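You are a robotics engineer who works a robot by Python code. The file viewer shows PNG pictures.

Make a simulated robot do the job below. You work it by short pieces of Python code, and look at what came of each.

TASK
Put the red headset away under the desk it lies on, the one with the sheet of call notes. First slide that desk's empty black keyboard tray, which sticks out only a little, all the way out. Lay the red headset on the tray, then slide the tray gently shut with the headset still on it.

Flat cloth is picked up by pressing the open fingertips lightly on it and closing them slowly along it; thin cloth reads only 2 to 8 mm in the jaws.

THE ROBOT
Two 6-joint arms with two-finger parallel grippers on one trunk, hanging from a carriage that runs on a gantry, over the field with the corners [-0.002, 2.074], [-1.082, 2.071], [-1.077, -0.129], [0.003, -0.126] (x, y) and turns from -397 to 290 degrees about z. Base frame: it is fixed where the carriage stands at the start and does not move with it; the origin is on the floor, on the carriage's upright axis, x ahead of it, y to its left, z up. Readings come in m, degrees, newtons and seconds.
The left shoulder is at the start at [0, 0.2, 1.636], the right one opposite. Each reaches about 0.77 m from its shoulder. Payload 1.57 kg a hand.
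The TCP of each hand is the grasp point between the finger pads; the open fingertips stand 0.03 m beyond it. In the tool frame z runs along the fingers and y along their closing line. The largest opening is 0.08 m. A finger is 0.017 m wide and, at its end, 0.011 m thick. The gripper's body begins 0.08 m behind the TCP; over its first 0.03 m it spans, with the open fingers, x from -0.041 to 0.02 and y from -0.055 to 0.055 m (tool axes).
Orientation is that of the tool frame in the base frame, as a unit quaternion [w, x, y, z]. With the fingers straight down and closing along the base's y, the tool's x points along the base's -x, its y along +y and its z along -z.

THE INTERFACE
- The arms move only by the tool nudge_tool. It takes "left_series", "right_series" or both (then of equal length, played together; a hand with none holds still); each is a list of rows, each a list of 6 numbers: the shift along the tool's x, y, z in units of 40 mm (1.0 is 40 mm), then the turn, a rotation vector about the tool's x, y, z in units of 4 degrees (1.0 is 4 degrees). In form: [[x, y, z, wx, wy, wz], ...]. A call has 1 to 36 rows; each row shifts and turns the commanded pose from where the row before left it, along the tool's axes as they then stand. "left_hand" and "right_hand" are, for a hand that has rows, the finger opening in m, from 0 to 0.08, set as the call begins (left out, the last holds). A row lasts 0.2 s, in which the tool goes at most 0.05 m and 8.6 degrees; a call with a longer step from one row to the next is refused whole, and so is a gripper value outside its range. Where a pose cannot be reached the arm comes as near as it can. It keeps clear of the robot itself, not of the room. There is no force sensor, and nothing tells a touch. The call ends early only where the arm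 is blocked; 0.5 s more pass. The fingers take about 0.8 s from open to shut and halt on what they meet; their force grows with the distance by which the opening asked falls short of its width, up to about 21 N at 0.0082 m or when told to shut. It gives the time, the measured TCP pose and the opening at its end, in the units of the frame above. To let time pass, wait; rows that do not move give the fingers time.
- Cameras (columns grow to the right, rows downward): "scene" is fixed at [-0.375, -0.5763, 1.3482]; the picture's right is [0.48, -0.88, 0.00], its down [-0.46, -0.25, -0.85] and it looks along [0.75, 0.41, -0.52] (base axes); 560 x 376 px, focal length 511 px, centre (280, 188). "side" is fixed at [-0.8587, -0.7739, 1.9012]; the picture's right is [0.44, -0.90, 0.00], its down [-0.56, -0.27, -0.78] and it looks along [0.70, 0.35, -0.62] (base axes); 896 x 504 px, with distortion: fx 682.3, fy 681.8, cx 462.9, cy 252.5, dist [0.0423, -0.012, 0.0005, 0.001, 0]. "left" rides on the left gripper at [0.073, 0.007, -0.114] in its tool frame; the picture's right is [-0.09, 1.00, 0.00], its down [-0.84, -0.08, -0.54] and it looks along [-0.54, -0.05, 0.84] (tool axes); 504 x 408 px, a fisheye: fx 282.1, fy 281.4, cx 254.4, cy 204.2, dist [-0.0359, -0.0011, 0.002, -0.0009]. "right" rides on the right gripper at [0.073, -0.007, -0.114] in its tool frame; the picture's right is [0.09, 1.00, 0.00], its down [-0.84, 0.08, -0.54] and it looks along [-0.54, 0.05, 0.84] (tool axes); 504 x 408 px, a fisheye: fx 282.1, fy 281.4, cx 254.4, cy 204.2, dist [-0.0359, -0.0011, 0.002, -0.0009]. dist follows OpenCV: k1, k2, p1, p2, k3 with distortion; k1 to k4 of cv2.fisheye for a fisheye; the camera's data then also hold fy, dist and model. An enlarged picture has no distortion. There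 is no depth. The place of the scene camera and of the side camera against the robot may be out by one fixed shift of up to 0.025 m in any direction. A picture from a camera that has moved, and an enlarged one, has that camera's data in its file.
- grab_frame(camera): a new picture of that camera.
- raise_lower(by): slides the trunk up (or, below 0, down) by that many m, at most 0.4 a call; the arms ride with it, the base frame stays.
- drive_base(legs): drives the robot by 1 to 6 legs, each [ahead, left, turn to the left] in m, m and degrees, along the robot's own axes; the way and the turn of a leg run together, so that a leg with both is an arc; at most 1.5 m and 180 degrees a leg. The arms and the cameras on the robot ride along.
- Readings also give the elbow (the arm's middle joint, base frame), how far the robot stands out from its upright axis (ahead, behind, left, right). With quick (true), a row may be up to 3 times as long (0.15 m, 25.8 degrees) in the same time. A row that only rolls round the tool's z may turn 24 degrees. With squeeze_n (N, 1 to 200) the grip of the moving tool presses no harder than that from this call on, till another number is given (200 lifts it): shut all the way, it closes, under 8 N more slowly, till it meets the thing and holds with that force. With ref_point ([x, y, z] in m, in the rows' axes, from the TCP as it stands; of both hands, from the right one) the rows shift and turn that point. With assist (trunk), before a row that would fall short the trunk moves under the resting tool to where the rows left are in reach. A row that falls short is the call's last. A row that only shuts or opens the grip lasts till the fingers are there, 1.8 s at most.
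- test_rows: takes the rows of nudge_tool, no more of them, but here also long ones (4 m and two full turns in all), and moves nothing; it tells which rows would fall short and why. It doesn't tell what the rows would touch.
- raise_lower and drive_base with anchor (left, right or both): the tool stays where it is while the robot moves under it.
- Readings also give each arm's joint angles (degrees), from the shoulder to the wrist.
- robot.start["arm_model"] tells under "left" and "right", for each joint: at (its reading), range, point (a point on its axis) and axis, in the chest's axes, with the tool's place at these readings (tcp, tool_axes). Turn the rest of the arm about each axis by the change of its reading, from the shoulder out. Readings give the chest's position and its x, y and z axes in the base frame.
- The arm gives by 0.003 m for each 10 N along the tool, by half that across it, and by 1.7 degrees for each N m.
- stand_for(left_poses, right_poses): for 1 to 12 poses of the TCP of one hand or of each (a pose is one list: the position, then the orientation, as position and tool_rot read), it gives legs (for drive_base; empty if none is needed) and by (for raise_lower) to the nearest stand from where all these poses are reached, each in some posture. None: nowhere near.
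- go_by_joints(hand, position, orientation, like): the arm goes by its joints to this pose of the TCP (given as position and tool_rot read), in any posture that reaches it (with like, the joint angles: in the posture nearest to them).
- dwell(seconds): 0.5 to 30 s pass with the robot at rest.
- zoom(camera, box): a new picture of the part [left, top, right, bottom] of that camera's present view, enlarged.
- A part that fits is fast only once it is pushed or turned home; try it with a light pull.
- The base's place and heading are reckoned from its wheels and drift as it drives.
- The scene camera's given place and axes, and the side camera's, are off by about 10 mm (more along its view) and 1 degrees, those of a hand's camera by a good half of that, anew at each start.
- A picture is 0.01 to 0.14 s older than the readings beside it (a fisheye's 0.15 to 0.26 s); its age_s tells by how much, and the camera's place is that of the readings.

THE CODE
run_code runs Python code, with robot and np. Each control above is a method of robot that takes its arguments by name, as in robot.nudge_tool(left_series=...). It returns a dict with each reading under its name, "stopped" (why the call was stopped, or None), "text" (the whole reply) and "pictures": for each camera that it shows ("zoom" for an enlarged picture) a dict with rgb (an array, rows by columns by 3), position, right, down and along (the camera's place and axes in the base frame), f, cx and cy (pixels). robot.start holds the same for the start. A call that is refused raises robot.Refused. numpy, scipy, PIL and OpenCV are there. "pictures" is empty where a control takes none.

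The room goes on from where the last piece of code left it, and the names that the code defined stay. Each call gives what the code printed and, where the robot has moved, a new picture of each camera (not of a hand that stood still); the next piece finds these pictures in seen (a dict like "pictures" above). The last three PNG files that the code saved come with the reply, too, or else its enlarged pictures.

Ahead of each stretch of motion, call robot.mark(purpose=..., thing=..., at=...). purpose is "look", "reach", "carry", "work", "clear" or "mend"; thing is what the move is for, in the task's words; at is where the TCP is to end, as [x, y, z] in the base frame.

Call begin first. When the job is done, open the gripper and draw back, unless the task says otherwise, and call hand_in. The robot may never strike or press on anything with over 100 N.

Request:
begin()

```text
The code runs in /workdir/runs/start0.
time: 0.0
left_position: [0.2731, -0.0284, 1.0006]
left_tool_rot: [0.001, 0.0, 1.0, -0.001]
left_grip_width: 0.0802
left_joint angles: [-39.8, 34.5, 0.0, 14.5, 0.0, -48.9, 39.8]
left_elbow: [0.1525, 0.0715, 1.4077]
right_position: [0.2407, -0.3163, 0.9596]
right_tool_rot: [0.001, 0.0, 1.0, 0.0]
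right_grip_width: 0.0799
right_joint angles: [26.0, 11.6, 0.0, 43.4, 0.0, -55.0, -26.0]
right_elbow: [0.0831, -0.2421, 1.3473]
trunk travel left (down, up): [-0.635, 0.001]
robot x, y, heading: [0.0012, 0.0016, -0.0]
stands out: [0.324, 0.094, 0.288, 0.371]
chest position: [-0.0008, 0.0005, 1.636]
chest axes: [[1.0, 0.0, 0.0], [0.0, 1.0, 0.0], [0.0, 0.0, 1.0]]
at 0 s; pictures: scene, right, left, side
```

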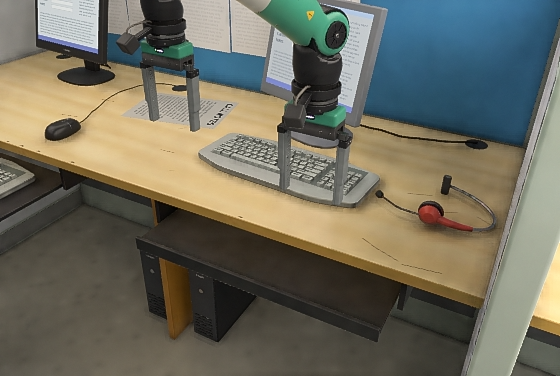

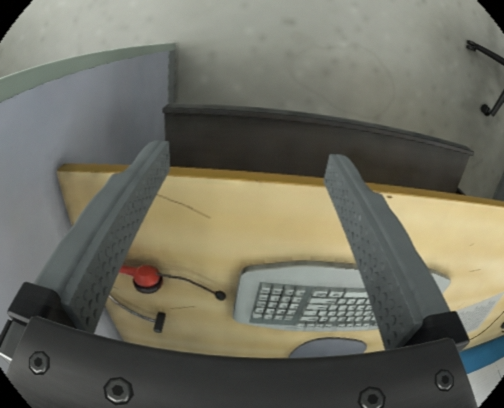

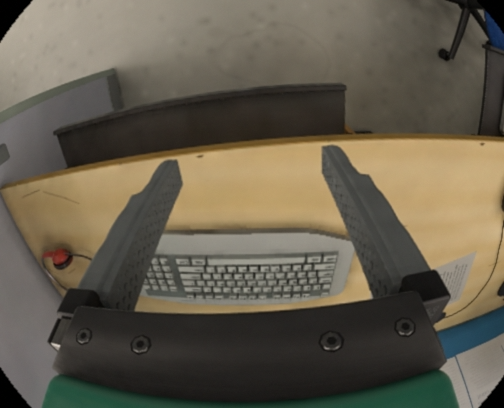

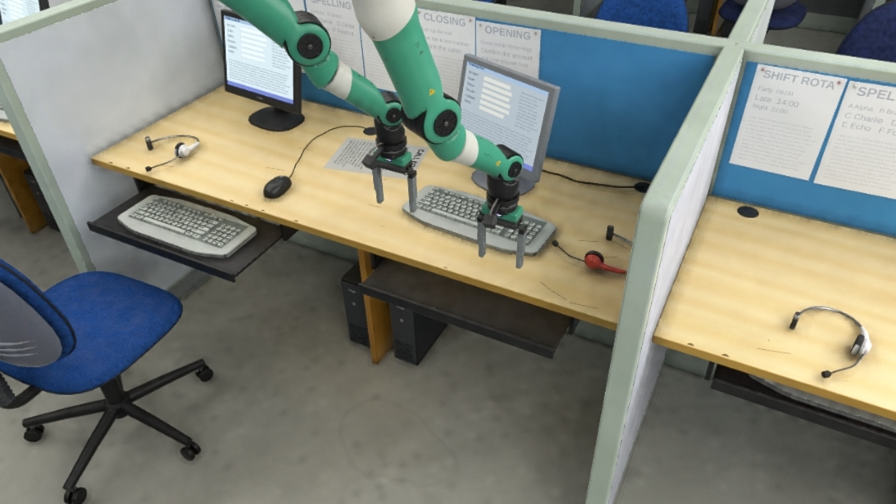

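```python
import json
s=robot.start
for k,v in s.items():
    if k not in('pictures','text'):
        print(k, v)
for k,p in s['pictures'].items():
    print(k, {a:(b if a!='rgb' else b.shape) for a,b in p.items()})
print(dir(robot))
z1=robot.zoom(camera='scene', box=[360,140,520,260])
z2=robot.zoom(camera='scene', box=[120,190,420,376])
z3=robot.zoom(camera='side', box=[330,220,660,400])
for z in (z1,z2,z3):
    print({a:(b if a!='rgb' else b.shape) for a,b in z['pictures']['zoom'].items()})
```

```text
stopped None
time 0.0
left_position [0.2731, -0.0284, 1.0006]
left_tool_rot [0.001, 0.0, 1.0, -0.001]
left_grip_width 0.0802
left_joint angles [-39.8, 34.5, 0.0, 14.5, 0.0, -48.9, 39.8]
left_elbow [0.1525, 0.0715, 1.4077]
right_position [0.2407, -0.3163, 0.9596]
right_tool_rot [0.001, 0.0, 1.0, 0.0]
right_grip_width 0.0799
right_joint angles [26.0, 11.6, 0.0, 43.4, 0.0, -55.0, -26.0]
right_elbow [0.0831, -0.2421, 1.3473]
trunk travel left (down, up) [-0.635, 0.001]
robot x, y, heading [0.0012, 0.0016, -0.0]
stands out [0.324, 0.094, 0.288, 0.371]
chest position [-0.0008, 0.0005, 1.636]
chest axes [[1.0, 0.0, 0.0], [0.0, 1.0, 0.0], [0.0, 0.0, 1.0]]
arm_model {'left': {'at': [-39.82, 34.51, 0.0, 14.54, 0.0, -48.93, 39.82], 'range': [[-107.0, 107.0], [-66.0, 124.0], [0.0, 0.0], [2.0, 147.0], [-164.0, 164.0], [-55.0, 115.0], [-172.0, 172.0]], 'point': [[0.0, 0.1996, 0.0952], [0.0, 0.1996, 0.0], [0.0395, 0.1666, -0.0749], [0.153, 0.072, -0.2306], [0.1798, 0.0497, -0.3052], [0.2725, -0.0277, -0.41], [0.2726, -0.0278, -0.48]], 'axis': [[0.0, 0.0, 1.0], [-0.6404, -0.768, 0.0], [0.0, 0.0, 0.0], [-0.6404, -0.768, 0.0], [-0.5801, 0.4837, 0.6554], [-0.6404, -0.768, 0.0], [-0.0017, 0.0014, 1.0]], 'slides': [False, False, False, False, False, False, False], 'tcp': [0.2729, -0.028, -0.635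], 'tool_axes': [[-1.0, 0.0, -0.0017], [0.0, 1.0, -0.0014], [0.0017, -0.0014, -1.0]]}, 'right': {'at': [25.96, 11.6, 0.0, 43.4, 0.0, -55.0, -25.96], 'range': [[-107.0, 107.0], [-66.0, 124.0], [0.0, 0.0], [2.0, 147.0], [-164.0, 164.0], [-55.0, 115.0], [-172.0, 172.0]], 'point': [[0.0, -0.1996, 0.0952], [0.0, -0.1996, 0.0], [0.0164, -0.2076, -0.089], [0.0842, -0.2406, -0.29], [0.1224, -0.2591, -0.3605], [0.2401, -0.3165, -0.4522], [0.2401, -0.3165, -0.5222]], 'axis': [[0.0, 0.0, -1.0], [-0.4377, -0.8991, 0.0], [0.0, 0.0, 0.0], [-0.4377, -0.8991, 0.0], [0.7365, -0.3586, -0.5736], [-0.4377, -0.8991, 0.0001], [0.0, -0.0001, -1.0]], 'slides': [False, False, False, False, False, False, False], 'tcp': [0.2401, -0.3165, -0.6772], 'tool_axes': [[-1.0, 0.0, 0.0], [0.0, 1.0, -0.0001], [0.0, -0.0001, -1.0]]}}
scene {'position': array([-0.375 , -0.5763,  1.3482]), 'right': array([ 0.478 , -0.8783,  0.    ]), 'down': array([-0.4576, -0.2491, -0.8536]), 'along': array([ 0.7497,  0.408 , -0.521 ]), 'f': 511.2, 'cx': 280.0, 'cy': 188.0, 'age_s': 0.076, 'rgb': (376, 560, 3)}
right {'position': array([ 0.1679, -0.3227,  1.0731]), 'right': array([-0.0917,  0.9957,  0.0018]), 'down': array([0.8369, 0.0761, 0.5421]), 'along': array([ 0.5396,  0.0513, -0.8404]), 'f': 282.1, 'cx': 254.4, 'cy': 204.2, 'fy': 281.4, 'dist': array([-0.0359, -0.0011,  0.002 , -0.0009]), 'model': 'fisheye', 'age_s': 0.212, 'rgb': (408, 504, 3)}
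left {'position': array([ 0.1993, -0.0204,  1.1149]), 'right': array([ 0.0929,  0.9956, -0.0014]), 'down': array([ 0.8359, -0.0772,  0.5435]), 'along': array([ 0.541 , -0.0517, -0.8394]), 'f': 282.1, 'cx': 254.4, 'cy': 204.2, 'fy': 281.4, 'dist': array([-0.0359, -0.0011,  0.002 , -0.0009]), 'model': 'fisheye', 'age_s': 0.204, 'rgb': (408, 504, 3)}
side {'position': array([-0.8587, -0.7739,  1.9012]), 'right': array([ 0.4413, -0.8973,  0.    ]), 'down': array([-0.5564, -0.2737, -0.7845]), 'along': array([ 0.704 ,  0.3462, -0.6201]), 'f': 682.3, 'cx': 462.9, 'cy': 252.5, 'fy': 681.8, 'dist': array([ 0.0423, -0.012 ,  0.0005,  0.001 ,  0.    ]), 'model': 'radial', 'age_s': 0.084, 'rgb': (504, 896, 3)}
['Refused', '__class__', '__delattr__', '__dict__', '__dir__', '__doc__', '__eq__', '__firstlineno__', '__format__', '__ge__', '__getattr__', '__getattribute__', '__getstate__', '__gt__', '__hash__', '__init__', '__init_subclass__', '__le__', '__lt__', '__module__', '__ne__', '__new__', '__reduce__', '__reduce_ex__', '__repr__', '__setattr__', '__sizeof__', '__static_attributes__', '__str__', '__subclasshook__', '__weakref__', '_answer', '_n', 'start']
{'position': array([-0.375 , -0.5763,  1.3482]), 'right': array([ 0.478 , -0.8783,  0.    ]), 'down': array([-0.4576, -0.2491, -0.8536]), 'along': array([ 0.7497,  0.408 , -0.521 ]), 'f': 1601.8, 'cx': -221.3, 'cy': 150.4, 'age_s': 0.076, 'rgb': (376, 560, 3)}
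{'position': array([-0.375 , -0.5763,  1.3482]), 'right': array([ 0.478 , -0.8783,  0.    ]), 'down': array([-0.4576, -0.2491, -0.8536]), 'along': array([ 0.7497,  0.408 , -0.521 ]), 'f': 954.3, 'cx': 298.7, 'cy': 25.1, 'age_s': 0.076, 'rgb': (376, 560, 3)}
{'position': array([-0.8587, -0.7739,  1.9012]), 'right': array([ 0.4413, -0.8973,  0.    ]), 'down': array([-0.5564, -0.2737, -0.7845]), 'along': array([ 0.704 ,  0.3462, -0.6201]), 'f': 1858.4, 'cx': 361.4, 'cy': 96.5, 'age_s': 0.084, 'rgb': (506, 896, 3)}
at 0 s; pictures: 002_zoom.png, 003_zoom.png, 004_zoom.png
```

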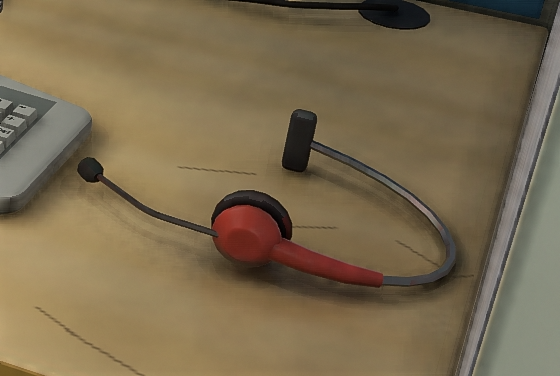

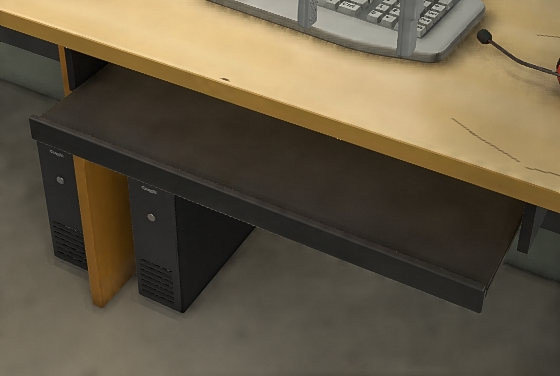

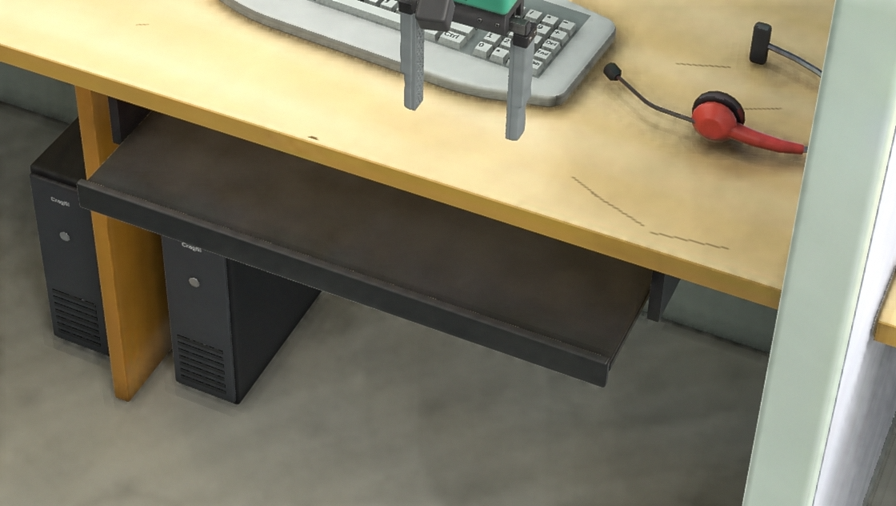

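```python
import cv2
from PIL import Image
from scipy.spatial.transform import Rotation as Rot
np.set_printoptions(precision=4,suppress=True)
def ray(p,u,v):
    f=p['f'];fy=p.get('fy',f)
    m=p.get('model')
    if m is None or 'dist' not in p:
        x,y=(u-p['cx'])/f,(v-p['cy'])/fy
    else:
        K=np.array([[f,0,p['cx']],[0,fy,p['cy']],[0,0,1.]])
        pt=np.array([[[u,v]]],float)
        if m=='fisheye': x,y=cv2.fisheye.undistortPoints(pt,K,np.array(p['dist'],float))[0,0]
        else: x,y=cv2.undistortPoints(pt,K,np.array(p['dist'],float))[0,0]
    d=x*np.array(p['right'])+y*np.array(p['down'])+np.array(p['along'])
    return np.array(p['position'],float),d/np.linalg.norm(d)
def proj(p,X):
    X=np.atleast_2d(np.array(X,float))-p['position']
    c=np.stack([X@p['right'],X@p['down'],X@p['along']],1)
    f=p['f'];fy=p.get('fy',f);m=p.get('model')
    K=np.array([[f,0,p['cx']],[0,fy,p['cy']],[0,0,1.]])
    if m is None or 'dist' not in p:
        return np.stack([c[:,0]/c[:,2]*f+p['cx'],c[:,1]/c[:,2]*fy+p['cy']],1)
    if m=='fisheye':
        return cv2.fisheye.projectPoints(c[None],np.zeros(3),np.zeros(3),K,np.array(p['dist'],float))[0][0]
    return cv2.projectPoints(c,np.zeros(3),np.zeros(3),K,np.array(p['dist'],float))[0][:,0]
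def tri(*obs):
    A=np.zeros((3,3));b=np.zeros(3);rs=[]
    for p,u,v in obs:
        o,d=ray(p,u,v);M=np.eye(3)-np.outer(d,d);A+=M;b+=M@o;rs.append((o,M))
    X=np.linalg.solve(A,b)
    return X,[round(float(np.linalg.norm(M@(X-o))),4) for o,M in rs]
def onz(p,u,v,z):
    o,d=ray(p,u,v);return o+d*(z-o[2])/d[2]
def onx(p,u,v,x):
    o,d=ray(p,u,v);return o+d*(x-o[0])/d[0]
def save(p,name,k=1):
    im=Image.fromarray(np.asarray(p['rgb'] if isinstance(p,dict) else p).astype(np.uint8))
    if k!=1: im=im.resize((int(im.width*k),int(im.height*k)),Image.LANCZOS)
    im.save(name)
def Z(cam,box): return robot.zoom(camera=cam,box=box)['pictures']['zoom']
S0=robot.start['pictures']
zsc_h=z1['pictures']['zoom'];zsc_t=z2['pictures']['zoom'];zsi_t=z3['pictures']['zoom']
zr_h=Z('right',[90,230,250,360])
zr_t=Z('right',[140,70,280,190])
zr_t2=Z('right',[380,110,500,215])
for z in (zr_h,zr_t,zr_t2):
    print({a:(b if a!='rgb' else b.shape) for a,b in z.items()})
```

```text
{'position': array([ 0.1679, -0.3227,  1.0731]), 'right': array([-0.0917,  0.9957,  0.0018]), 'down': array([0.8369, 0.0761, 0.5421]), 'along': array([ 0.5396,  0.0513, -0.8404]), 'f': 656.5, 'cx': 514.0, 'cy': -22.8, 'age_s': 0.212, 'rgb': (504, 504, 3)}
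{'position': array([ 0.1679, -0.3227,  1.0731]), 'right': array([-0.0917,  0.9957,  0.0018]), 'down': array([0.8369, 0.0761, 0.5421]), 'along': array([ 0.5396,  0.0513, -0.8404]), 'f': 872.9, 'cx': 416.8, 'cy': 519.1, 'age_s': 0.212, 'rgb': (504, 504, 3)}
{'position': array([ 0.1679, -0.3227,  1.0731]), 'right': array([-0.0917,  0.9957,  0.0018]), 'down': array([0.8369, 0.0761, 0.5421]), 'along': array([ 0.5396,  0.0513, -0.8404]), 'f': 581.8, 'cx': -280.4, 'cy': 386.5, 'age_s': 0.212, 'rgb': (504, 504, 3)}
at 0 s; pictures: 005_zoom.png, 006_zoom.png, 007_zoom.png
```

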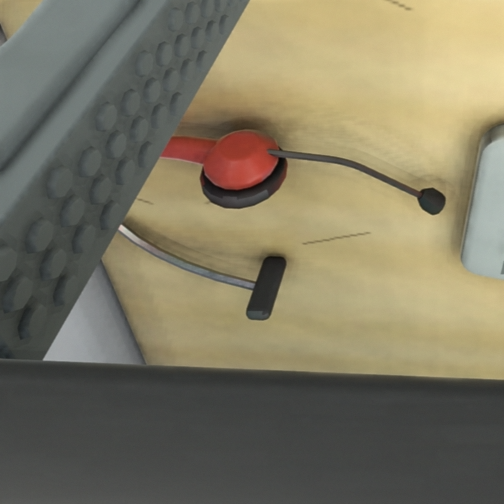

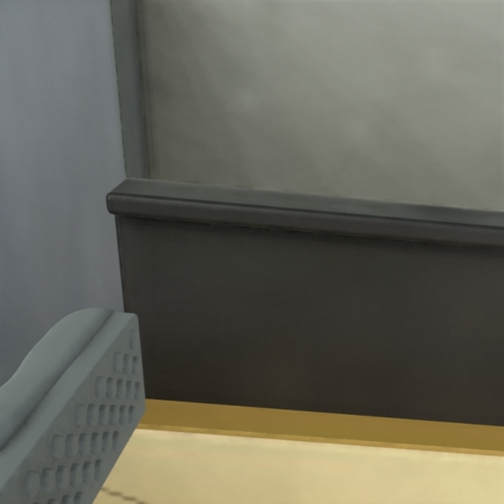

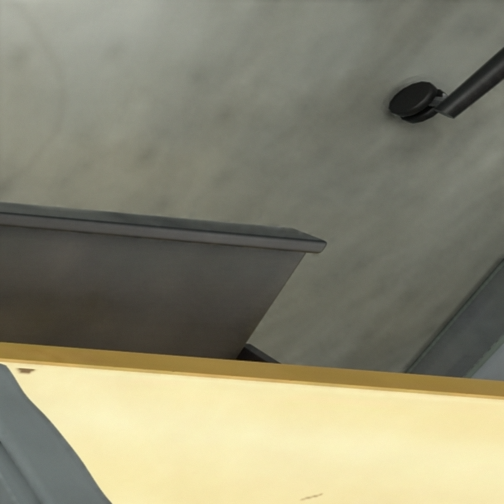

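```python
zsc_r=Z('scene',[345,270,425,350])
zsc_l=Z('scene',[122,195,202,275])
zl_t=Z('left',[30,80,170,200])
for z in (zsc_r,zsc_l,zl_t):
    print({a:(b if a!='rgb' else b.shape) for a,b in z.items()})
def br(p,g=0.6):
    return (255*(np.asarray(p['rgb'])/255.)**g).astype(np.uint8)
save(br(zsc_r),'a.png',1.5);save(br(zsc_l),'b.png',1.5);save(br(zl_t),'c.png',1.5)
```

```text
{'position': array([-0.375 , -0.5763,  1.3482]), 'right': array([ 0.478 , -0.8783,  0.    ]), 'down': array([-0.4576, -0.2491, -0.8536]), 'along': array([ 0.7497,  0.408 , -0.521 ]), 'f': 2402.8, 'cx': -213.5, 'cy': -385.4, 'age_s': 0.076, 'rgb': (376, 560, 3)}
{'position': array([-0.375 , -0.5763,  1.3482]), 'right': array([ 0.478 , -0.8783,  0.    ]), 'down': array([-0.4576, -0.2491, -0.8536]), 'along': array([ 0.7497,  0.408 , -0.521 ]), 'f': 2402.8, 'cx': 834.6, 'cy': -32.9, 'age_s': 0.076, 'rgb': (376, 560, 3)}
{'position': array([ 0.1993, -0.0204,  1.1149]), 'right': array([ 0.0929,  0.9956, -0.0014]), 'down': array([ 0.8359, -0.0772,  0.5435]), 'along': array([ 0.541 , -0.0517, -0.8394]), 'f': 568.7, 'cx': 680.0, 'cy': 445.0, 'age_s': 0.204, 'rgb': (504, 504, 3)}
at 0 s; pictures: a.png, b.png, c.png
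```

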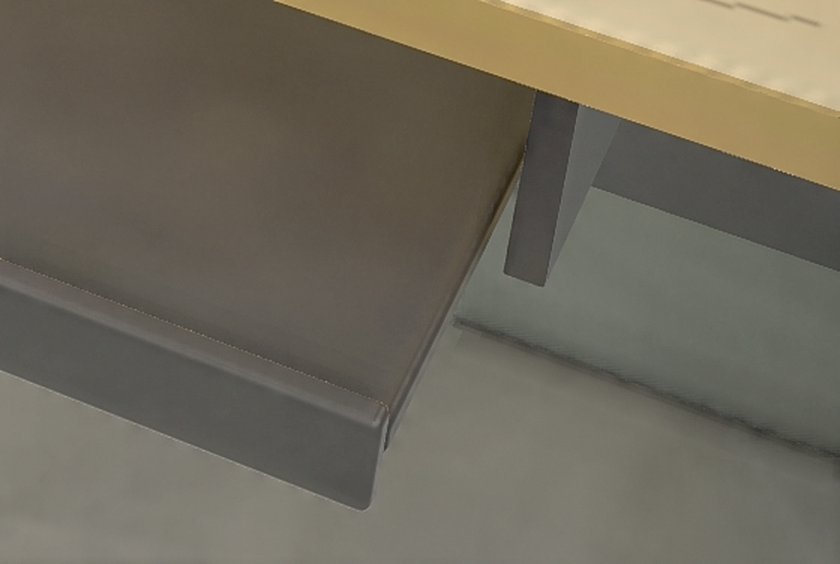

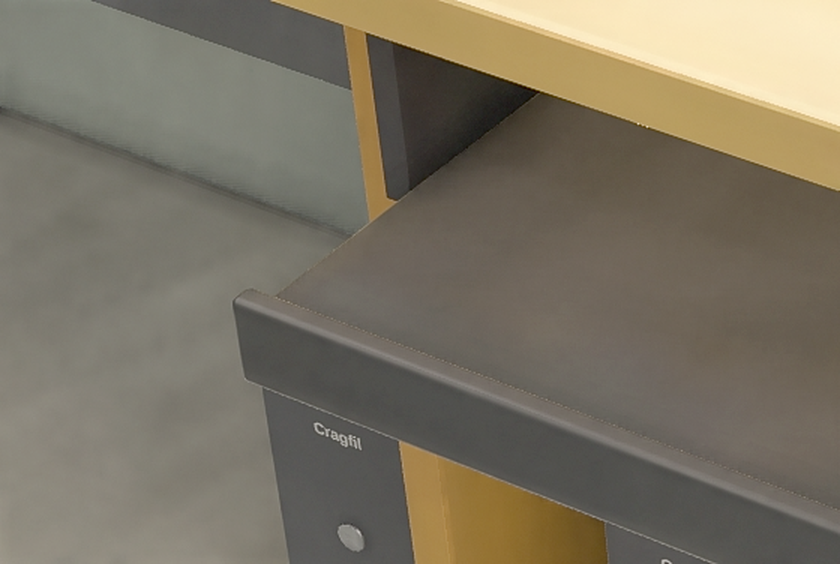

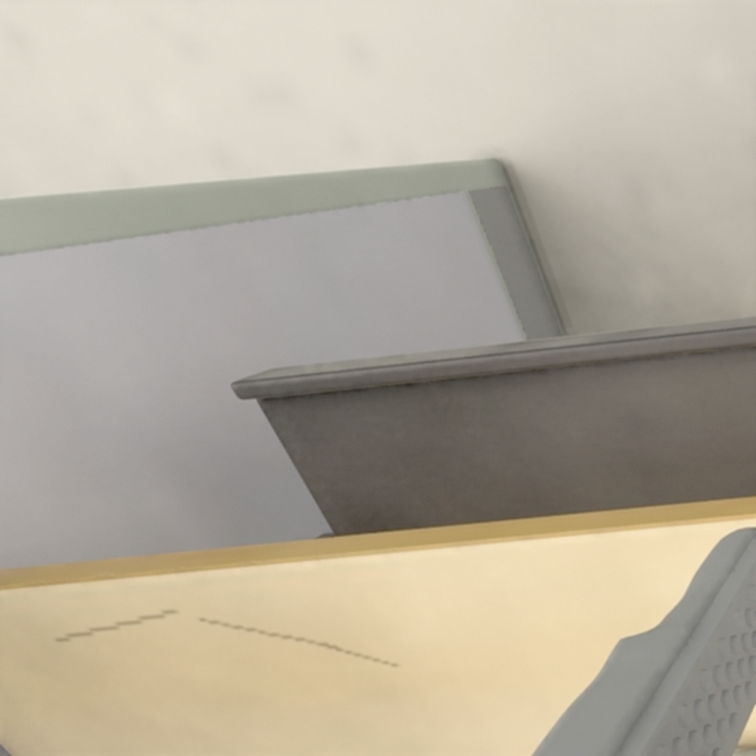

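```python
zl_t2=Z('left',[280,60,390,160])
zl_h=Z('left',[25,220,115,300])
save(br(zl_t2),'a.png',1.5);save(br(zl_h,1),'b.png',1.5)
A=[(zsc_r,383/1.5,415/1.5),(zr_t,107,195),(zl_t,233/1.5,385/1.5),(zsi_t,607,364)]
B=[(zsc_l,234/1.5,302/1.5),(zr_t2,327,242),(zsi_t,78,183)]
print('A',tri(*A), tri(*A[1:3]))
print('B',tri(*B))
print('Abot',tri((zsc_r,366/1.5,510/1.5),(zr_t,127,178),(zl_t,272/1.5,367/1.5),(zsi_t,604,386)))
print('mic',tri((zsc_h,90,170),(zr_h,432,201),(zsi_t,612,72)))
print('scratch',tri((zsc_t,452,119),(zl_t,399/1.5,666/1.5),(zsi_t,571,177)))
print('scratch2',tri((zsc_t,520,161),(zl_t,198/1.5,619/1.5),(zsi_t,644,225)))
print('spot',tri((zsc_t,224,79),(zr_t2,25,371),(zsi_t,313,138)))
print('pad top',tri((zsc_h,304,112),(zr_h,258,315),(zsi_t,762,25)))
print('band-pad',tri((zsc_h,313,146),(zr_h,254,286),(zsi_t,769,46)))
print('boom root',tri((zsc_h,216,234),(zr_h,270,152),(zsi_t,694,121)))
print('scr3',tri((zsc_h,178,167),(zr_h,370,233),(zsi_t,676,64)))
print('scr4',tri((zsc_h,256,174),(zr_h,303,243),(zsi_t,731,67)))
```

```text
A (array([ 0.2755, -0.4431,  0.6687]), [0.0188, 0.0099, 0.007, 0.0183]) (array([ 0.2798, -0.4609,  0.639 ]), [0.0029, 0.0029])
B (array([0.2568, 0.1001, 0.6918]), [0.0159, 0.0043, 0.0121])
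Abot (array([ 0.2737, -0.4428,  0.6393]), [0.0192, 0.0091, 0.0064, 0.0193])
mic (array([ 0.5446, -0.34  ,  0.7772]), [0.0219, 0.0039, 0.0185])
scratch (array([ 0.4027, -0.3526,  0.7567]), [0.0176, 0.0018, 0.0187])
scratch2 (array([ 0.3684, -0.4359,  0.7576]), [0.0179, 0.0027, 0.0193])
spot (array([ 0.3264, -0.1244,  0.7792]), [0.0177, 0.0033, 0.0147])
pad top (array([ 0.6442, -0.458 ,  0.8061]), [0.024, 0.0057, 0.0193])
band-pad (array([ 0.6448, -0.4682,  0.7828]), [0.0246, 0.0059, 0.0194])
boom root (array([ 0.491 , -0.4399,  0.7899]), [0.0223, 0.0039, 0.019])
scr3 (array([ 0.6074, -0.3862,  0.7596]), [0.0234, 0.0049, 0.0191])
scr4 (array([ 0.6254, -0.4373,  0.7595]), [0.0242, 0.0053, 0.0199])
at 0 s; pictures: a.png, b.png
```

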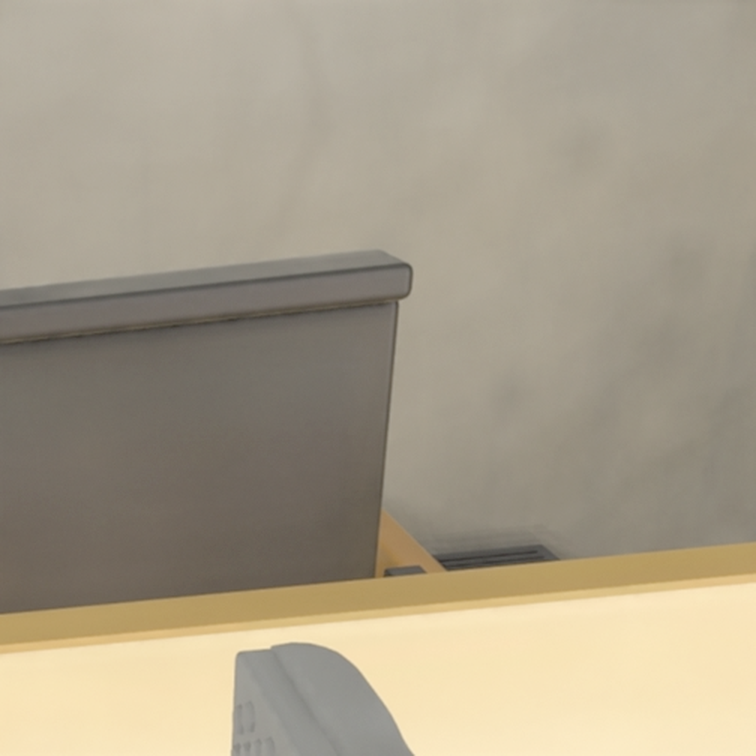

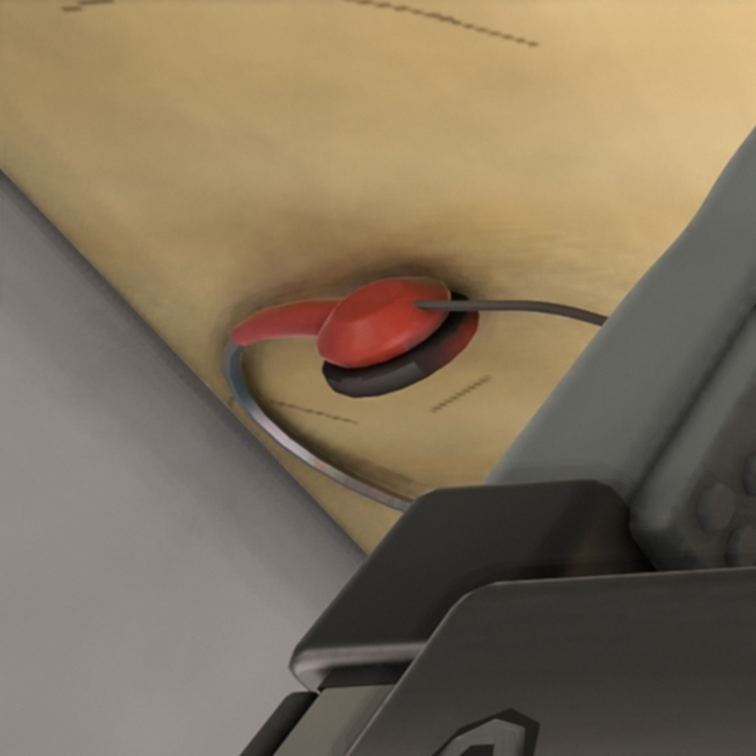

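```python
zsc_fr=Z('scene',[265,150,365,220])
zsc_fl=Z('scene',[130,80,220,140])
zsi_f=Z('side',[365,175,535,275])
save(zsc_fr,'a.png',1.5);save(zsc_fl,'b.png',1.5);save(zsi_f,'c.png',1)
def T_of(pos,q):
    T=np.eye(4);T[:3,:3]=Rot.from_quat([q[1],q[2],q[3],q[0]]).as_matrix();T[:3,3]=pos;return T
TL0=T_of(s['left_position'],s['left_tool_rot']);TR0=T_of(s['right_position'],s['right_tool_rot'])
def tp(T,x): return (T@np.append(x,1))[:3]
for nm,T in(('L',TL0),('R',TR0)):
    for sy in(-1,1):
        X=tp(T,[0,sy*0.0455,0.03])
        print(nm,sy,X,proj(zsc_fr if nm=='R' else zsc_fl,X)*1.5,proj(zsi_f,X))
```

```text
L -1 [ 0.2732 -0.074   0.9707] [[693.6302 475.0994]] [[238.8773 196.9729]]
L 1 [0.2732 0.017  0.9705] [[309.6804 380.4709]] [[ 73.2584 148.888 ]]
R -1 [ 0.2408 -0.3618  0.9296] [[706.7364 424.8664]] [[775.1804 477.4503]]
R 1 [ 0.2408 -0.2708  0.9296] [[271.2049 303.3084]] [[588.2755 420.3249]]
at 0 s; pictures: a.png, b.png, c.png
```

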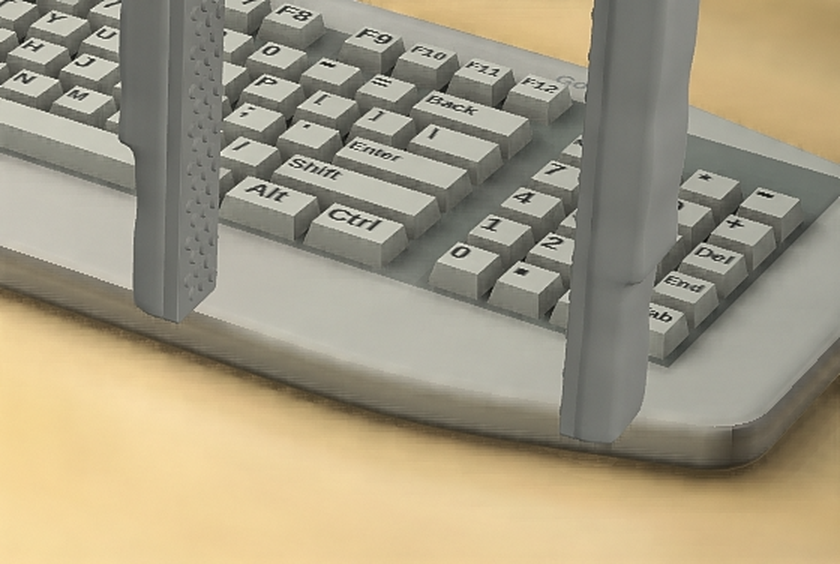

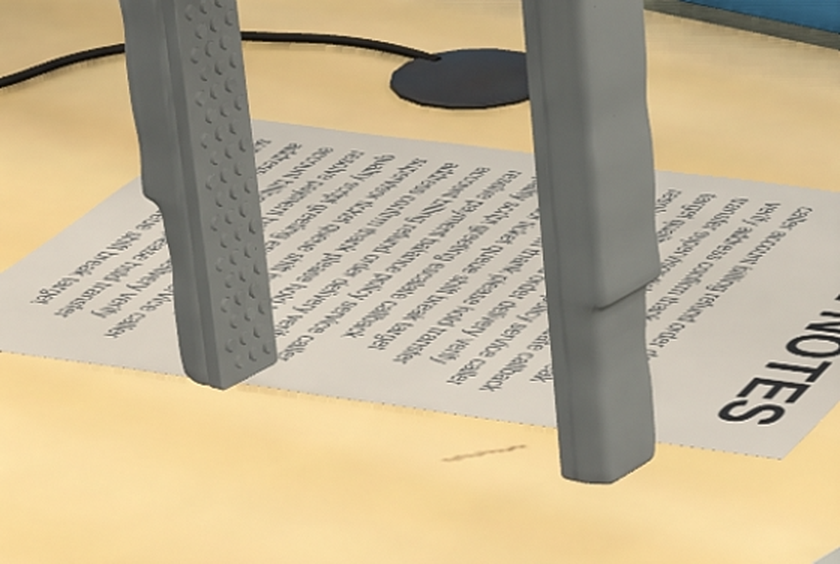

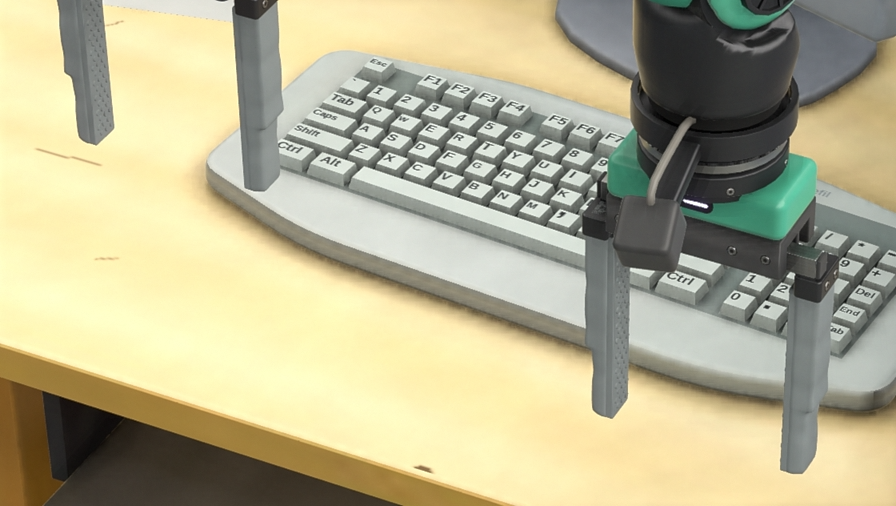

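```python
zr_f=Z('right',[130,120,370,360])
zl_f=Z('left',[130,110,380,340])
save(zr_f,'a.png',2);save(zl_f,'b.png',2)
zsc_k=Z('scene',[190,125,390,215]); save(zsc_k,'c.png',2)
for nm,T,z in(('L',TL0,zl_f),('R',TR0,zr_f)):
    for sy in(-1,1):
      for sx in (1,-1):
        X=tp(T,[sx*0.0085,sy*0.04,0.03])
        print(nm,sy,sx,proj(z,X)*2)
```

```text
L -1 1 [[252.3299 289.079 ]]
L -1 -1 [[274.7887 375.944 ]]
L 1 1 [[733.8354 247.6209]]
L 1 -1 [[729.937  338.9209]]
R -1 1 [[277.932  168.8957]]
R -1 -1 [[282.6453 262.1836]]
R 1 1 [[769.0124 210.2427]]
R 1 -1 [[746.6974 298.9703]]
at 0 s; pictures: a.png, b.png, c.png
```

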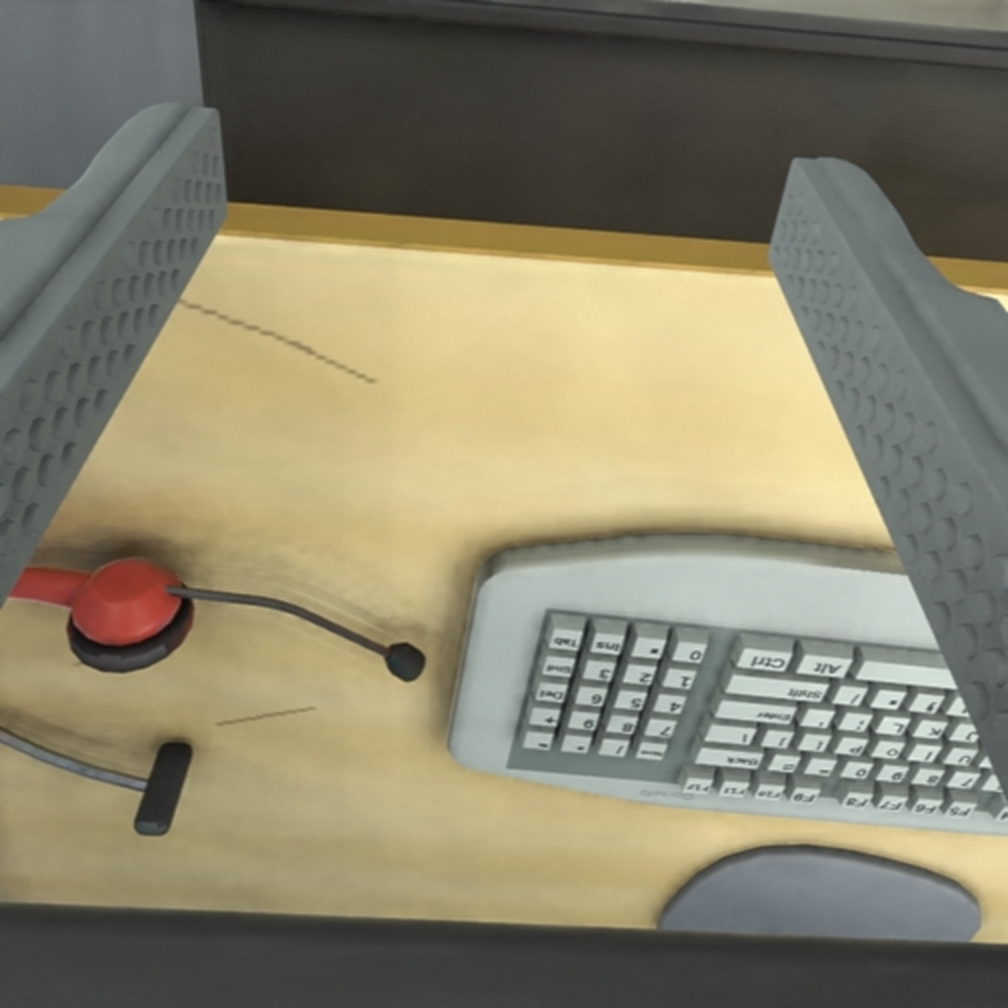

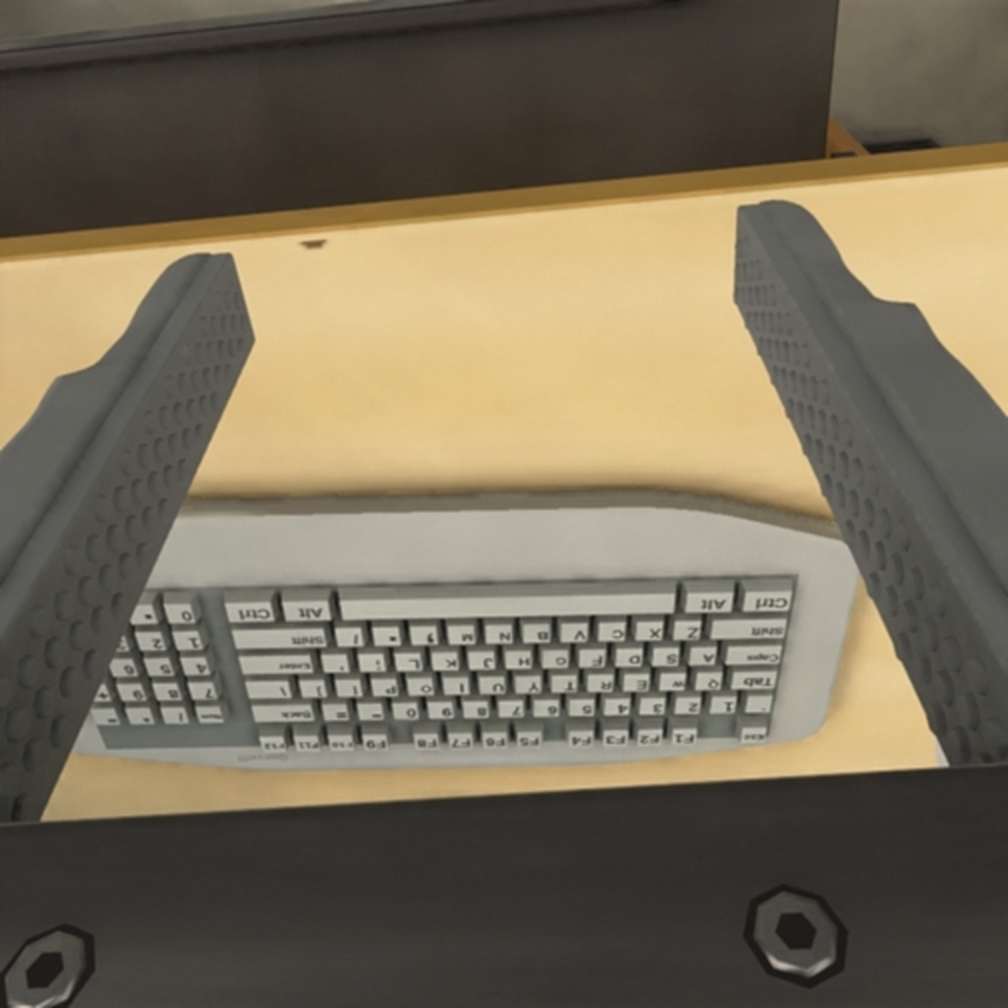

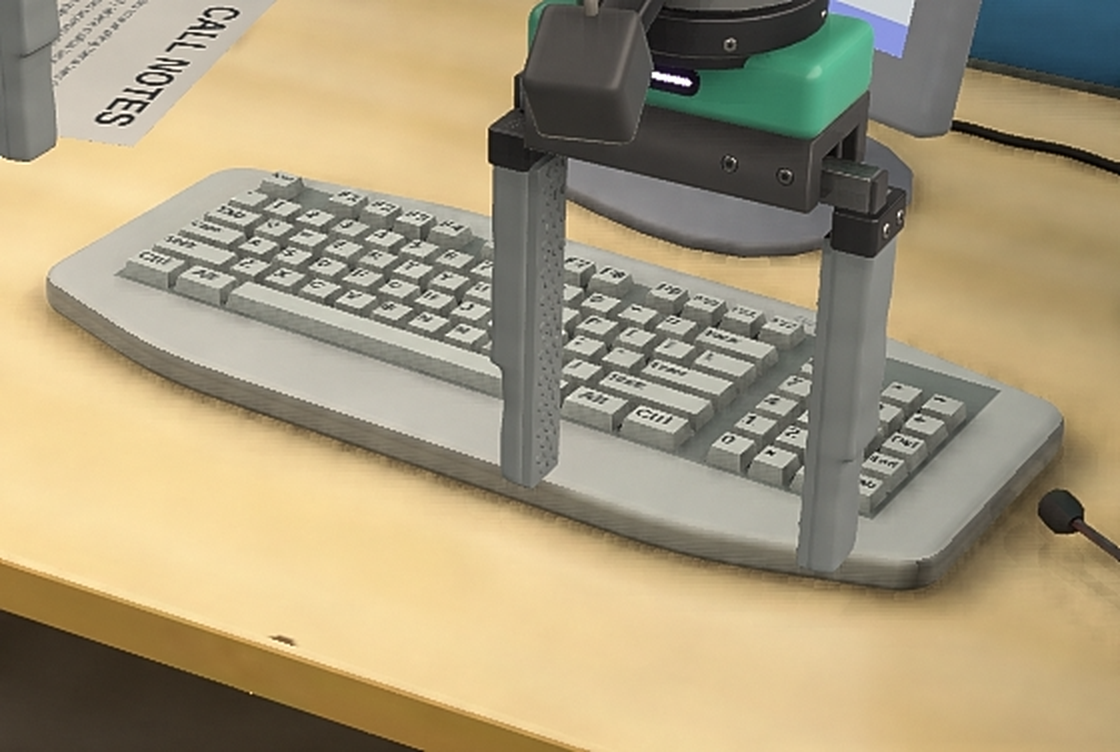

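```python
from scipy.optimize import least_squares
cams=['scene','side','left','right']
def corr(p,c):
    M=np.stack([p['right'],p['down'],p['along']],1)
    U,_,Vt=np.linalg.svd(M);M=U@Vt
    q=dict(p);q['position']=np.array(p['position'])+M@c[:3]
    M2=M@Rot.from_rotvec(c[3:]).as_matrix()
    q['right'],q['down'],q['along']=M2.T
    return q
def fing(T,sx,sy,w=0.08): return tp(T,[sx*0.0085,sy*w/2,0.03])
known=[ # cam,pic,u,v,X
('scene',zsc_fr,179/1.5,322/1.5,fing(TR0,1,1)),('scene',zsc_fr,216/1.5,285/1.5,fing(TR0,-1,1)),('scene',zsc_fr,560/1.5,432/1.5,fing(TR0,1,-1)),
('scene',zsc_fl,222/1.5,389/1.5,fing(TL0,1,1)),('scene',zsc_fl,277/1.5,361/1.5,fing(TL0,-1,1)),('scene',zsc_fl,562/1.5,477/1.5,fing(TL0,1,-1)),
('side',zsi_f,95,144,fing(TL0,1,1)),('side',zsi_f,113,128,fing(TL0,-1,1)),('side',zsi_f,245,187,fing(TL0,1,-1)),
('side',zsi_f,611,417,fing(TR0,1,1)),('side',zsi_f,627,398,fing(TR0,-1,1)),('side',zsi_f,781,468,fing(TR0,1,-1)),
('right',zr_f,217/2,109/2,fing(TR0,1,-1)),('right',zr_f,227/2,210/2,fing(TR0,-1,-1)),('right',zr_f,793/2,158/2,fing(TR0,1,1)),('right',zr_f,768/2,256/2,fing(TR0,-1,1)),
('left',zl_f,232/2,254/2,fing(TL0,1,-1)),('left',zl_f,255/2,340/2,fing(TL0,-1,-1)),('left',zl_f,738/2,207/2,fing(TL0,1,1)),('left',zl_f,734/2,299/2,fing(TL0,-1,1)),
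]
sc,si,L,R='scene','side','left','right'
pts={
'A':[(sc,zsc_r,383/1.5,413/1.5),(R,zr_t,107,195),(L,zl_t,233/1.5,385/1.5),(si,zsi_t,607,364)],
'B':[(sc,zsc_l,234/1.5,302/1.5),(R,zr_t2,327,242),(si,zsi_t,78,183),(L,zl_t2,411/1.5,265/1.5)],
'Abot':[(sc,zsc_r,367/1.5,511/1.5),(R,zr_t,127,178),(L,zl_t,272/1.5,367/1.5),(si,zsi_t,604,386)],
'Bbot':[(sc,zsc_l,246/1.5,379/1.5),(R,zr_t2,293,228),(L,zl_t2,381/1.5,250/1.5),(si,zsi_t,81,206)],
'mic':[(sc,zsc_h,90,170),(R,zr_h,432,201),(si,zsi_t,612,72)],
'scr1':[(sc,zsc_t,452,119),(L,zl_t,399/1.5,666/1.5),(si,zsi_t,571,177),(R,zr_f,377/2,382/2)],
'scr2':[(sc,zsc_t,520,161),(L,zl_t,198/1.5,619/1.5),(si,zsi_t,644,225)],
'spot':[(sc,zsc_k,283/2,639/2),(R,zr_t2,25,371),(si,zsi_f,424,468),(L,zl_f,313/2,244/2)],
'scr3':[(sc,zsc_h,178,167),(R,zr_h,370,233),(si,zsi_t,676,64),(L,zl_h,490/1.5,377/1.5)],
'scr4':[(sc,zsc_h,256,174),(R,zr_h,303,243),(si,zsi_t,731,67),(L,zl_h,431/1.5,411/1.5)],
'boom':[(sc,zsc_h,216,234),(R,zr_h,270,152),(si,zsi_t,694,121),(L,zl_h,416/1.5,304/1.5)],
'bandpad':[(sc,zsc_h,313,146),(R,zr_h,254,286),(si,zsi_t,769,46)],
'kc':[(R,zr_f,508/2,767/2),(L,zl_f,104/2,748/2),(sc,zsc_k,1001/2,391/2)],
'k0':[(R,zr_f,696/2,655/2),(L,zl_f,187/2,616/2),(sc,zsc_fr,459/1.5,252/1.5),(si,zsi_f,736,297)],
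'kctrl':[(R,zr_f,768/2,661/2),(L,zl_f,254/2,613/2),(sc,zsc_fr,354/1.5,219/1.5),(si,zsi_f,680,281)],
'kesc':[(L,zl_f,755/2,736/2),(sc,zsc_k,283/2,179/2),(si,zsi_f,379,62)],
'kctrl2':[(L,zl_f,772/2,602/2),(sc,zsc_k,154/2,258/2),(si,zsi_f,290,150)],
'kf12':[(R,zr_f,698/2,787/2),(L,zl_f,273/2,745/2),(sc,zsc_fr,540/1.5,87/1.5)],
}
def bundle(known,pts,planes,c0=None):
    names=list(pts)
    X0=np.array([tri(*[(o[1],o[2],o[3]) for o in pts[n]])[0] for n in names])
    def res(x,show=False):
        C={c:x[6*i:6*i+6] for i,c in enumerate(cams)};X=dict(zip(names,x[24:].reshape(-1,3)))
        r=[];cache={}
        def cp(c,p):
            if id(p) not in cache: cache[id(p)]=corr(p,C[c])
            return cache[id(p)]
        def e(c,p,u,v,P,sig):
            q=cp(c,p);d=np.linalg.norm(P-q['position'])
            er=(proj(q,P)[0]-[u,v])/q['f']*d
            return er/sig
        for c,p,u,v,P in known:
            er=e(c,p,u,v,P,0.0007);r+=list(er)
            if show: print(c,er*0.7,end='; ')
        for n in names:
            es=[e(c,p,u,v,X[n],0.001) for c,p,u,v in pts[n]]
            for er in es:r+=list(er)
            if show: print('\n',n,X[n],[round(float(np.linalg.norm(a)),1) for a in es],end='')
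        for pl in planes:
            zs=np.array([X[n][2] for n in pl]);r+=list((zs-zs.mean())/0.0007)
        for c in cams:
            sg=np.array([.015,.015,.025,.017,.017,.017]) if c in(sc,si) else np.array([.006,.006,.012,.01,.01,.01])
            r+=list(C[c]/sg)
        return np.array(r)
    o=least_squares(res,np.concatenate([np.zeros(24),X0.ravel()]),loss='soft_l1',f_scale=2,x_scale=0.01)
    res(o.x,True)
    return {c:o.x[6*i:6*i+6] for i,c in enumerate(cams)},dict(zip(names,o.x[24:].reshape(-1,3)))
planes=[['A','B'],['Abot','Bbot'],['scr1','scr2','spot','scr3','scr4']]
C,P=bundle(known,pts,planes)
print();print(C)
```

```text
scene [0.7717 0.4377]; scene [ 1.4377 -0.5009]; scene [-0.3646  0.3616]; scene [-0.2014  0.3282]; scene [ 0.2258 -0.8468]; scene [-1.6679 -0.0289]; side [-0.1462  0.6429]; side [ 0.3507 -0.9787]; side [-2.3275  0.2113]; side [0.955  0.6369]; side [ 1.171  -0.9844]; side [-1.24    0.3964]; right [ 0.4456 -0.7561]; right [0.1116 1.2269]; right [-0.1201 -0.5132]; right [-0.3573  0.9457]; left [ 0.1992 -1.1835]; left [0.2096 0.3624]; left [-0.2356 -0.3258]; left [-0.211   0.9745]; 
 A [ 0.2755 -0.444   0.6552] [2.2, 2.0, 1.0, 1.5]
 B [0.2691 0.1254 0.6557] [0.4, 0.4, 0.9, 1.2]
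 Abot [ 0.2722 -0.444   0.6254] [1.0, 0.8, 0.5, 0.5]
 Bbot [0.2673 0.1255 0.6258] [0.2, 0.5, 0.5, 0.5]
 mic [ 0.5465 -0.338   0.7551] [0.2, 0.3, 0.2]
 scr1 [ 0.4013 -0.3544  0.7445] [2.0, 2.1, 1.6, 0.7]
 scr2 [ 0.3676 -0.4386  0.7463] [1.1, 0.9, 1.1]
 spot [ 0.3443 -0.1111  0.7473] [0.7, 1.6, 0.6, 0.6]
 scr3 [ 0.5835 -0.3899  0.7511] [0.6, 10.8, 3.7, 82.1]
 scr4 [ 0.601  -0.4401  0.7505] [0.8, 13.4, 4.6, 69.3]
 boom [ 0.5014 -0.4381  0.7641] [0.5, 0.8, 0.6, 1.6]
 bandpad [ 0.6481 -0.4661  0.756 ] [0.9, 0.2, 0.8]
 kc [ 0.6288 -0.2839  0.7496] [0.8, 0.8, 0.1]
 k0 [ 0.526  -0.2063  0.7602] [0.8, 0.7, 0.7, 0.7]
 kctrl [ 0.5272 -0.1728  0.76  ] [0.8, 0.5, 0.8, 1.4]
 kesc [0.646  0.0807 0.7534] [0.6, 0.3, 0.8]
 kctrl2 [0.542  0.0822 0.7601] [0.5, 1.0, 1.0]
 kf12 [ 0.6283 -0.1856  0.7552] [0.6, 0.3, 0.6]
{'scene': array([ 0.023 , -0.024 , -0.0109, -0.0311, -0.0061,  0.0065]), 'side': array([ 0.04  , -0.0524,  0.0084, -0.0386, -0.0319,  0.0164]), 'left': array([ 0.0016,  0.0123,  0.0082,  0.0446, -0.001 , -0.0067]), 'right': array([0.001 , 0.0102, 0.0231, 0.0383, 0.0086, 0.002 ])}
at 0 s; pictures: none, as the robot has not moved
```

```python
pts['scr3']=pts['scr3'][:3];pts['scr4']=pts['scr4'][:3]
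knownT=[ # cam,pic,u,v,(T,sx,sy,w)
(sc,zsc_fr,179/1.5,322/1.5,(TR0,1,1,.08)),(sc,zsc_fr,216/1.5,285/1.5,(TR0,-1,1,.08)),(sc,zsc_fr,560/1.5,432/1.5,(TR0,1,-1,.08)),
(sc,zsc_fl,222/1.5,389/1.5,(TL0,1,1,.08)),(sc,zsc_fl,277/1.5,361/1.5,(TL0,-1,1,.08)),(sc,zsc_fl,562/1.5,477/1.5,(TL0,1,-1,.08)),
(si,zsi_f,95,144,(TL0,1,1,.08)),(si,zsi_f,113,128,(TL0,-1,1,.08)),(si,zsi_f,245,187,(TL0,1,-1,.08)),
(si,zsi_f,611,417,(TR0,1,1,.08)),(si,zsi_f,627,398,(TR0,-1,1,.08)),(si,zsi_f,781,468,(TR0,1,-1,.08)),
(R,zr_f,217/2,109/2,(TR0,1,-1,.08)),(R,zr_f,227/2,210/2,(TR0,-1,-1,.08)),(R,zr_f,793/2,158/2,(TR0,1,1,.08)),(R,zr_f,768/2,256/2,(TR0,-1,1,.08)),
(L,zl_f,232/2,254/2,(TL0,1,-1,.08)),(L,zl_f,255/2,340/2,(TL0,-1,-1,.08)),(L,zl_f,738/2,207/2,(TL0,1,1,.08)),(L,zl_f,734/2,299/2,(TL0,-1,1,.08)),
]
def bundle(known,pts,planes,verbose=True):
    names=list(pts)
    X0=np.array([tri(*[(o[1],o[2],o[3]) for o in pts[n]])[0] for n in names])
    def res(x,show=False):
        C={c:x[6*i:6*i+6] for i,c in enumerate(cams)};g=x[24:28];sh=x[28:31];X=dict(zip(names,x[31:].reshape(-1,3)))
        r=[];cache={}
        def cp(c,p):
            if id(p) not in cache: cache[id(p)]=corr(p,C[c])
            return cache[id(p)]
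        def e(c,p,u,v,P,sig):
            q=cp(c,p);d=np.linalg.norm(P-q['position'])
            er=(proj(q,P)[0]-[u,v])/q['f']*d
            return er/sig
        for c,p,u,v,(T,sx,sy,w) in known:
            P=tp(T,[g[0]+sx*(0.0085+g[1]),sy*(w/2+g[2]),0.03+g[3]])
            er=e(c,p,u,v,P,0.0007);r+=list(er)
            if show: print(c,er*0.7,end='; ')
        for n in names:
            es=[e(c,p,u,v,X[n],0.001) for c,p,u,v in pts[n]]
            for er in es:r+=list(er)
            if show: print('\n',n,X[n],[round(float(np.linalg.norm(a)),1) for a in es],end='')
        for pl in planes:
            zs=np.array([X[n][2] for n in pl]);r+=list((zs-zs.mean())/0.0007)
        for c in cams:
            if c in (sc,si):
                p=S0[c];M=np.stack([p['right'],p['down'],p['along']],1)
                d=C[c].copy();d[:3]-=M.T@sh
                r+=list(d/np.array([.007,.007,.015,.012,.012,.012]))
            else: r+=list(C[c]/np.array([.004,.004,.009,.007,.007,.007]))
        r+=list(g/np.array([.001,.001,.001,.002]));r+=list(sh/0.012)
        return np.array(r)
    o=least_squares(res,np.concatenate([np.zeros(31),X0.ravel()]),x_scale=0.01)
    res(o.x,verbose);print('\ng',o.x[24:28],'shift',o.x[28:31],'cost',o.cost)
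    cov=np.linalg.inv(o.jac.T@o.jac);sd=np.sqrt(np.diag(cov))[31:].reshape(-1,3)
    print('sd',sd[0],sd[min(10,len(sd)-1)])
    return {c:o.x[6*i:6*i+6] for i,c in enumerate(cams)},dict(zip(names,o.x[31:].reshape(-1,3)))
C,P=bundle(knownT,pts,planes)
print(C)
```

```text
scene [ 0.0391 -0.3578]; scene [ 0.0708 -0.1196]; scene [ 0.2442 -0.0412]; scene [0.187  0.1412]; scene [-0.1807  0.1218]; scene [-0.0034  0.1491]; side [0.3775 0.3151]; side [ 0.2146 -0.0612]; side [-0.4645  0.2958]; side [0.4373 0.0215]; side [ 0.0492 -0.3394]; side [-0.4297  0.1924]; right [ 0.04   -0.1266]; right [-0.1425  0.1955]; right [0.1099 0.0472]; right [ 0.0695 -0.076 ]; left [-0.034  -0.0334]; left [-0.0601 -0.0985]; left [0.3014 0.3112]; left [0.3323 0.0564]; 
 A [ 0.2857 -0.4459  0.6574] [2.6, 1.3, 0.8, 1.1]
 B [0.2815 0.1237 0.6572] [0.3, 0.2, 0.4, 0.2]
 Abot [ 0.2838 -0.446   0.6274] [0.6, 0.5, 0.5, 1.0]
 Bbot [0.2811 0.1238 0.6272] [0.6, 0.3, 0.5, 0.6]
 mic [ 0.556  -0.3399  0.7677] [0.3, 0.3, 0.1]
 scr1 [ 0.4092 -0.3566  0.7507] [1.0, 0.8, 0.9, 0.2]
 scr2 [ 0.3742 -0.4411  0.7514] [0.3, 0.3, 0.4]
 spot [ 0.3526 -0.112   0.7509] [0.6, 0.6, 0.2, 0.1]
 scr3 [ 0.6183 -0.3865  0.751 ] [0.2, 0.5, 0.4]
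 scr4 [ 0.6367 -0.4378  0.7509] [0.0, 0.6, 0.6]
 boom [ 0.5069 -0.4404  0.7768] [0.6, 0.2, 0.1, 0.5]
 bandpad [ 0.6566 -0.469   0.7742] [1.0, 0.4, 0.7]
 kc [ 0.6346 -0.2864  0.7681] [0.7, 0.3, 0.5]
 k0 [ 0.5324 -0.2085  0.7736] [0.2, 0.2, 0.5, 0.4]
 kctrl [ 0.5336 -0.175   0.7734] [0.3, 0.2, 0.6, 1.0]
 kesc [0.6527 0.0772 0.7721] [0.8, 0.2, 1.1]
 kctrl2 [0.5491 0.0794 0.7738] [0.4, 0.8, 0.9]
 kf12 [ 0.6339 -0.1882  0.7736] [0.2, 0.1, 0.1]
g [ 0.0006 -0.0006  0.0008  0.0001] shift [-0.0016 -0.0105 -0.0037] cost 23.678962222827593
sd [0.0017 0.001  0.0023] [0.0018 0.0012 0.0024]
{'scene': array([ 0.0099,  0.0077, -0.0131,  0.007 ,  0.01  , -0.0119]), 'side': array([ 0.0101,  0.0076,  0.0021, -0.0001, -0.013 ,  0.0002]), 'left': array([ 0.0018,  0.0052,  0.0055,  0.0012, -0.0041, -0.0005]), 'right': array([ 0.0024,  0.0041,  0.0202, -0.0048, -0.0004, -0.0001])}
at 0 s; pictures: none, as the robot has not moved
```

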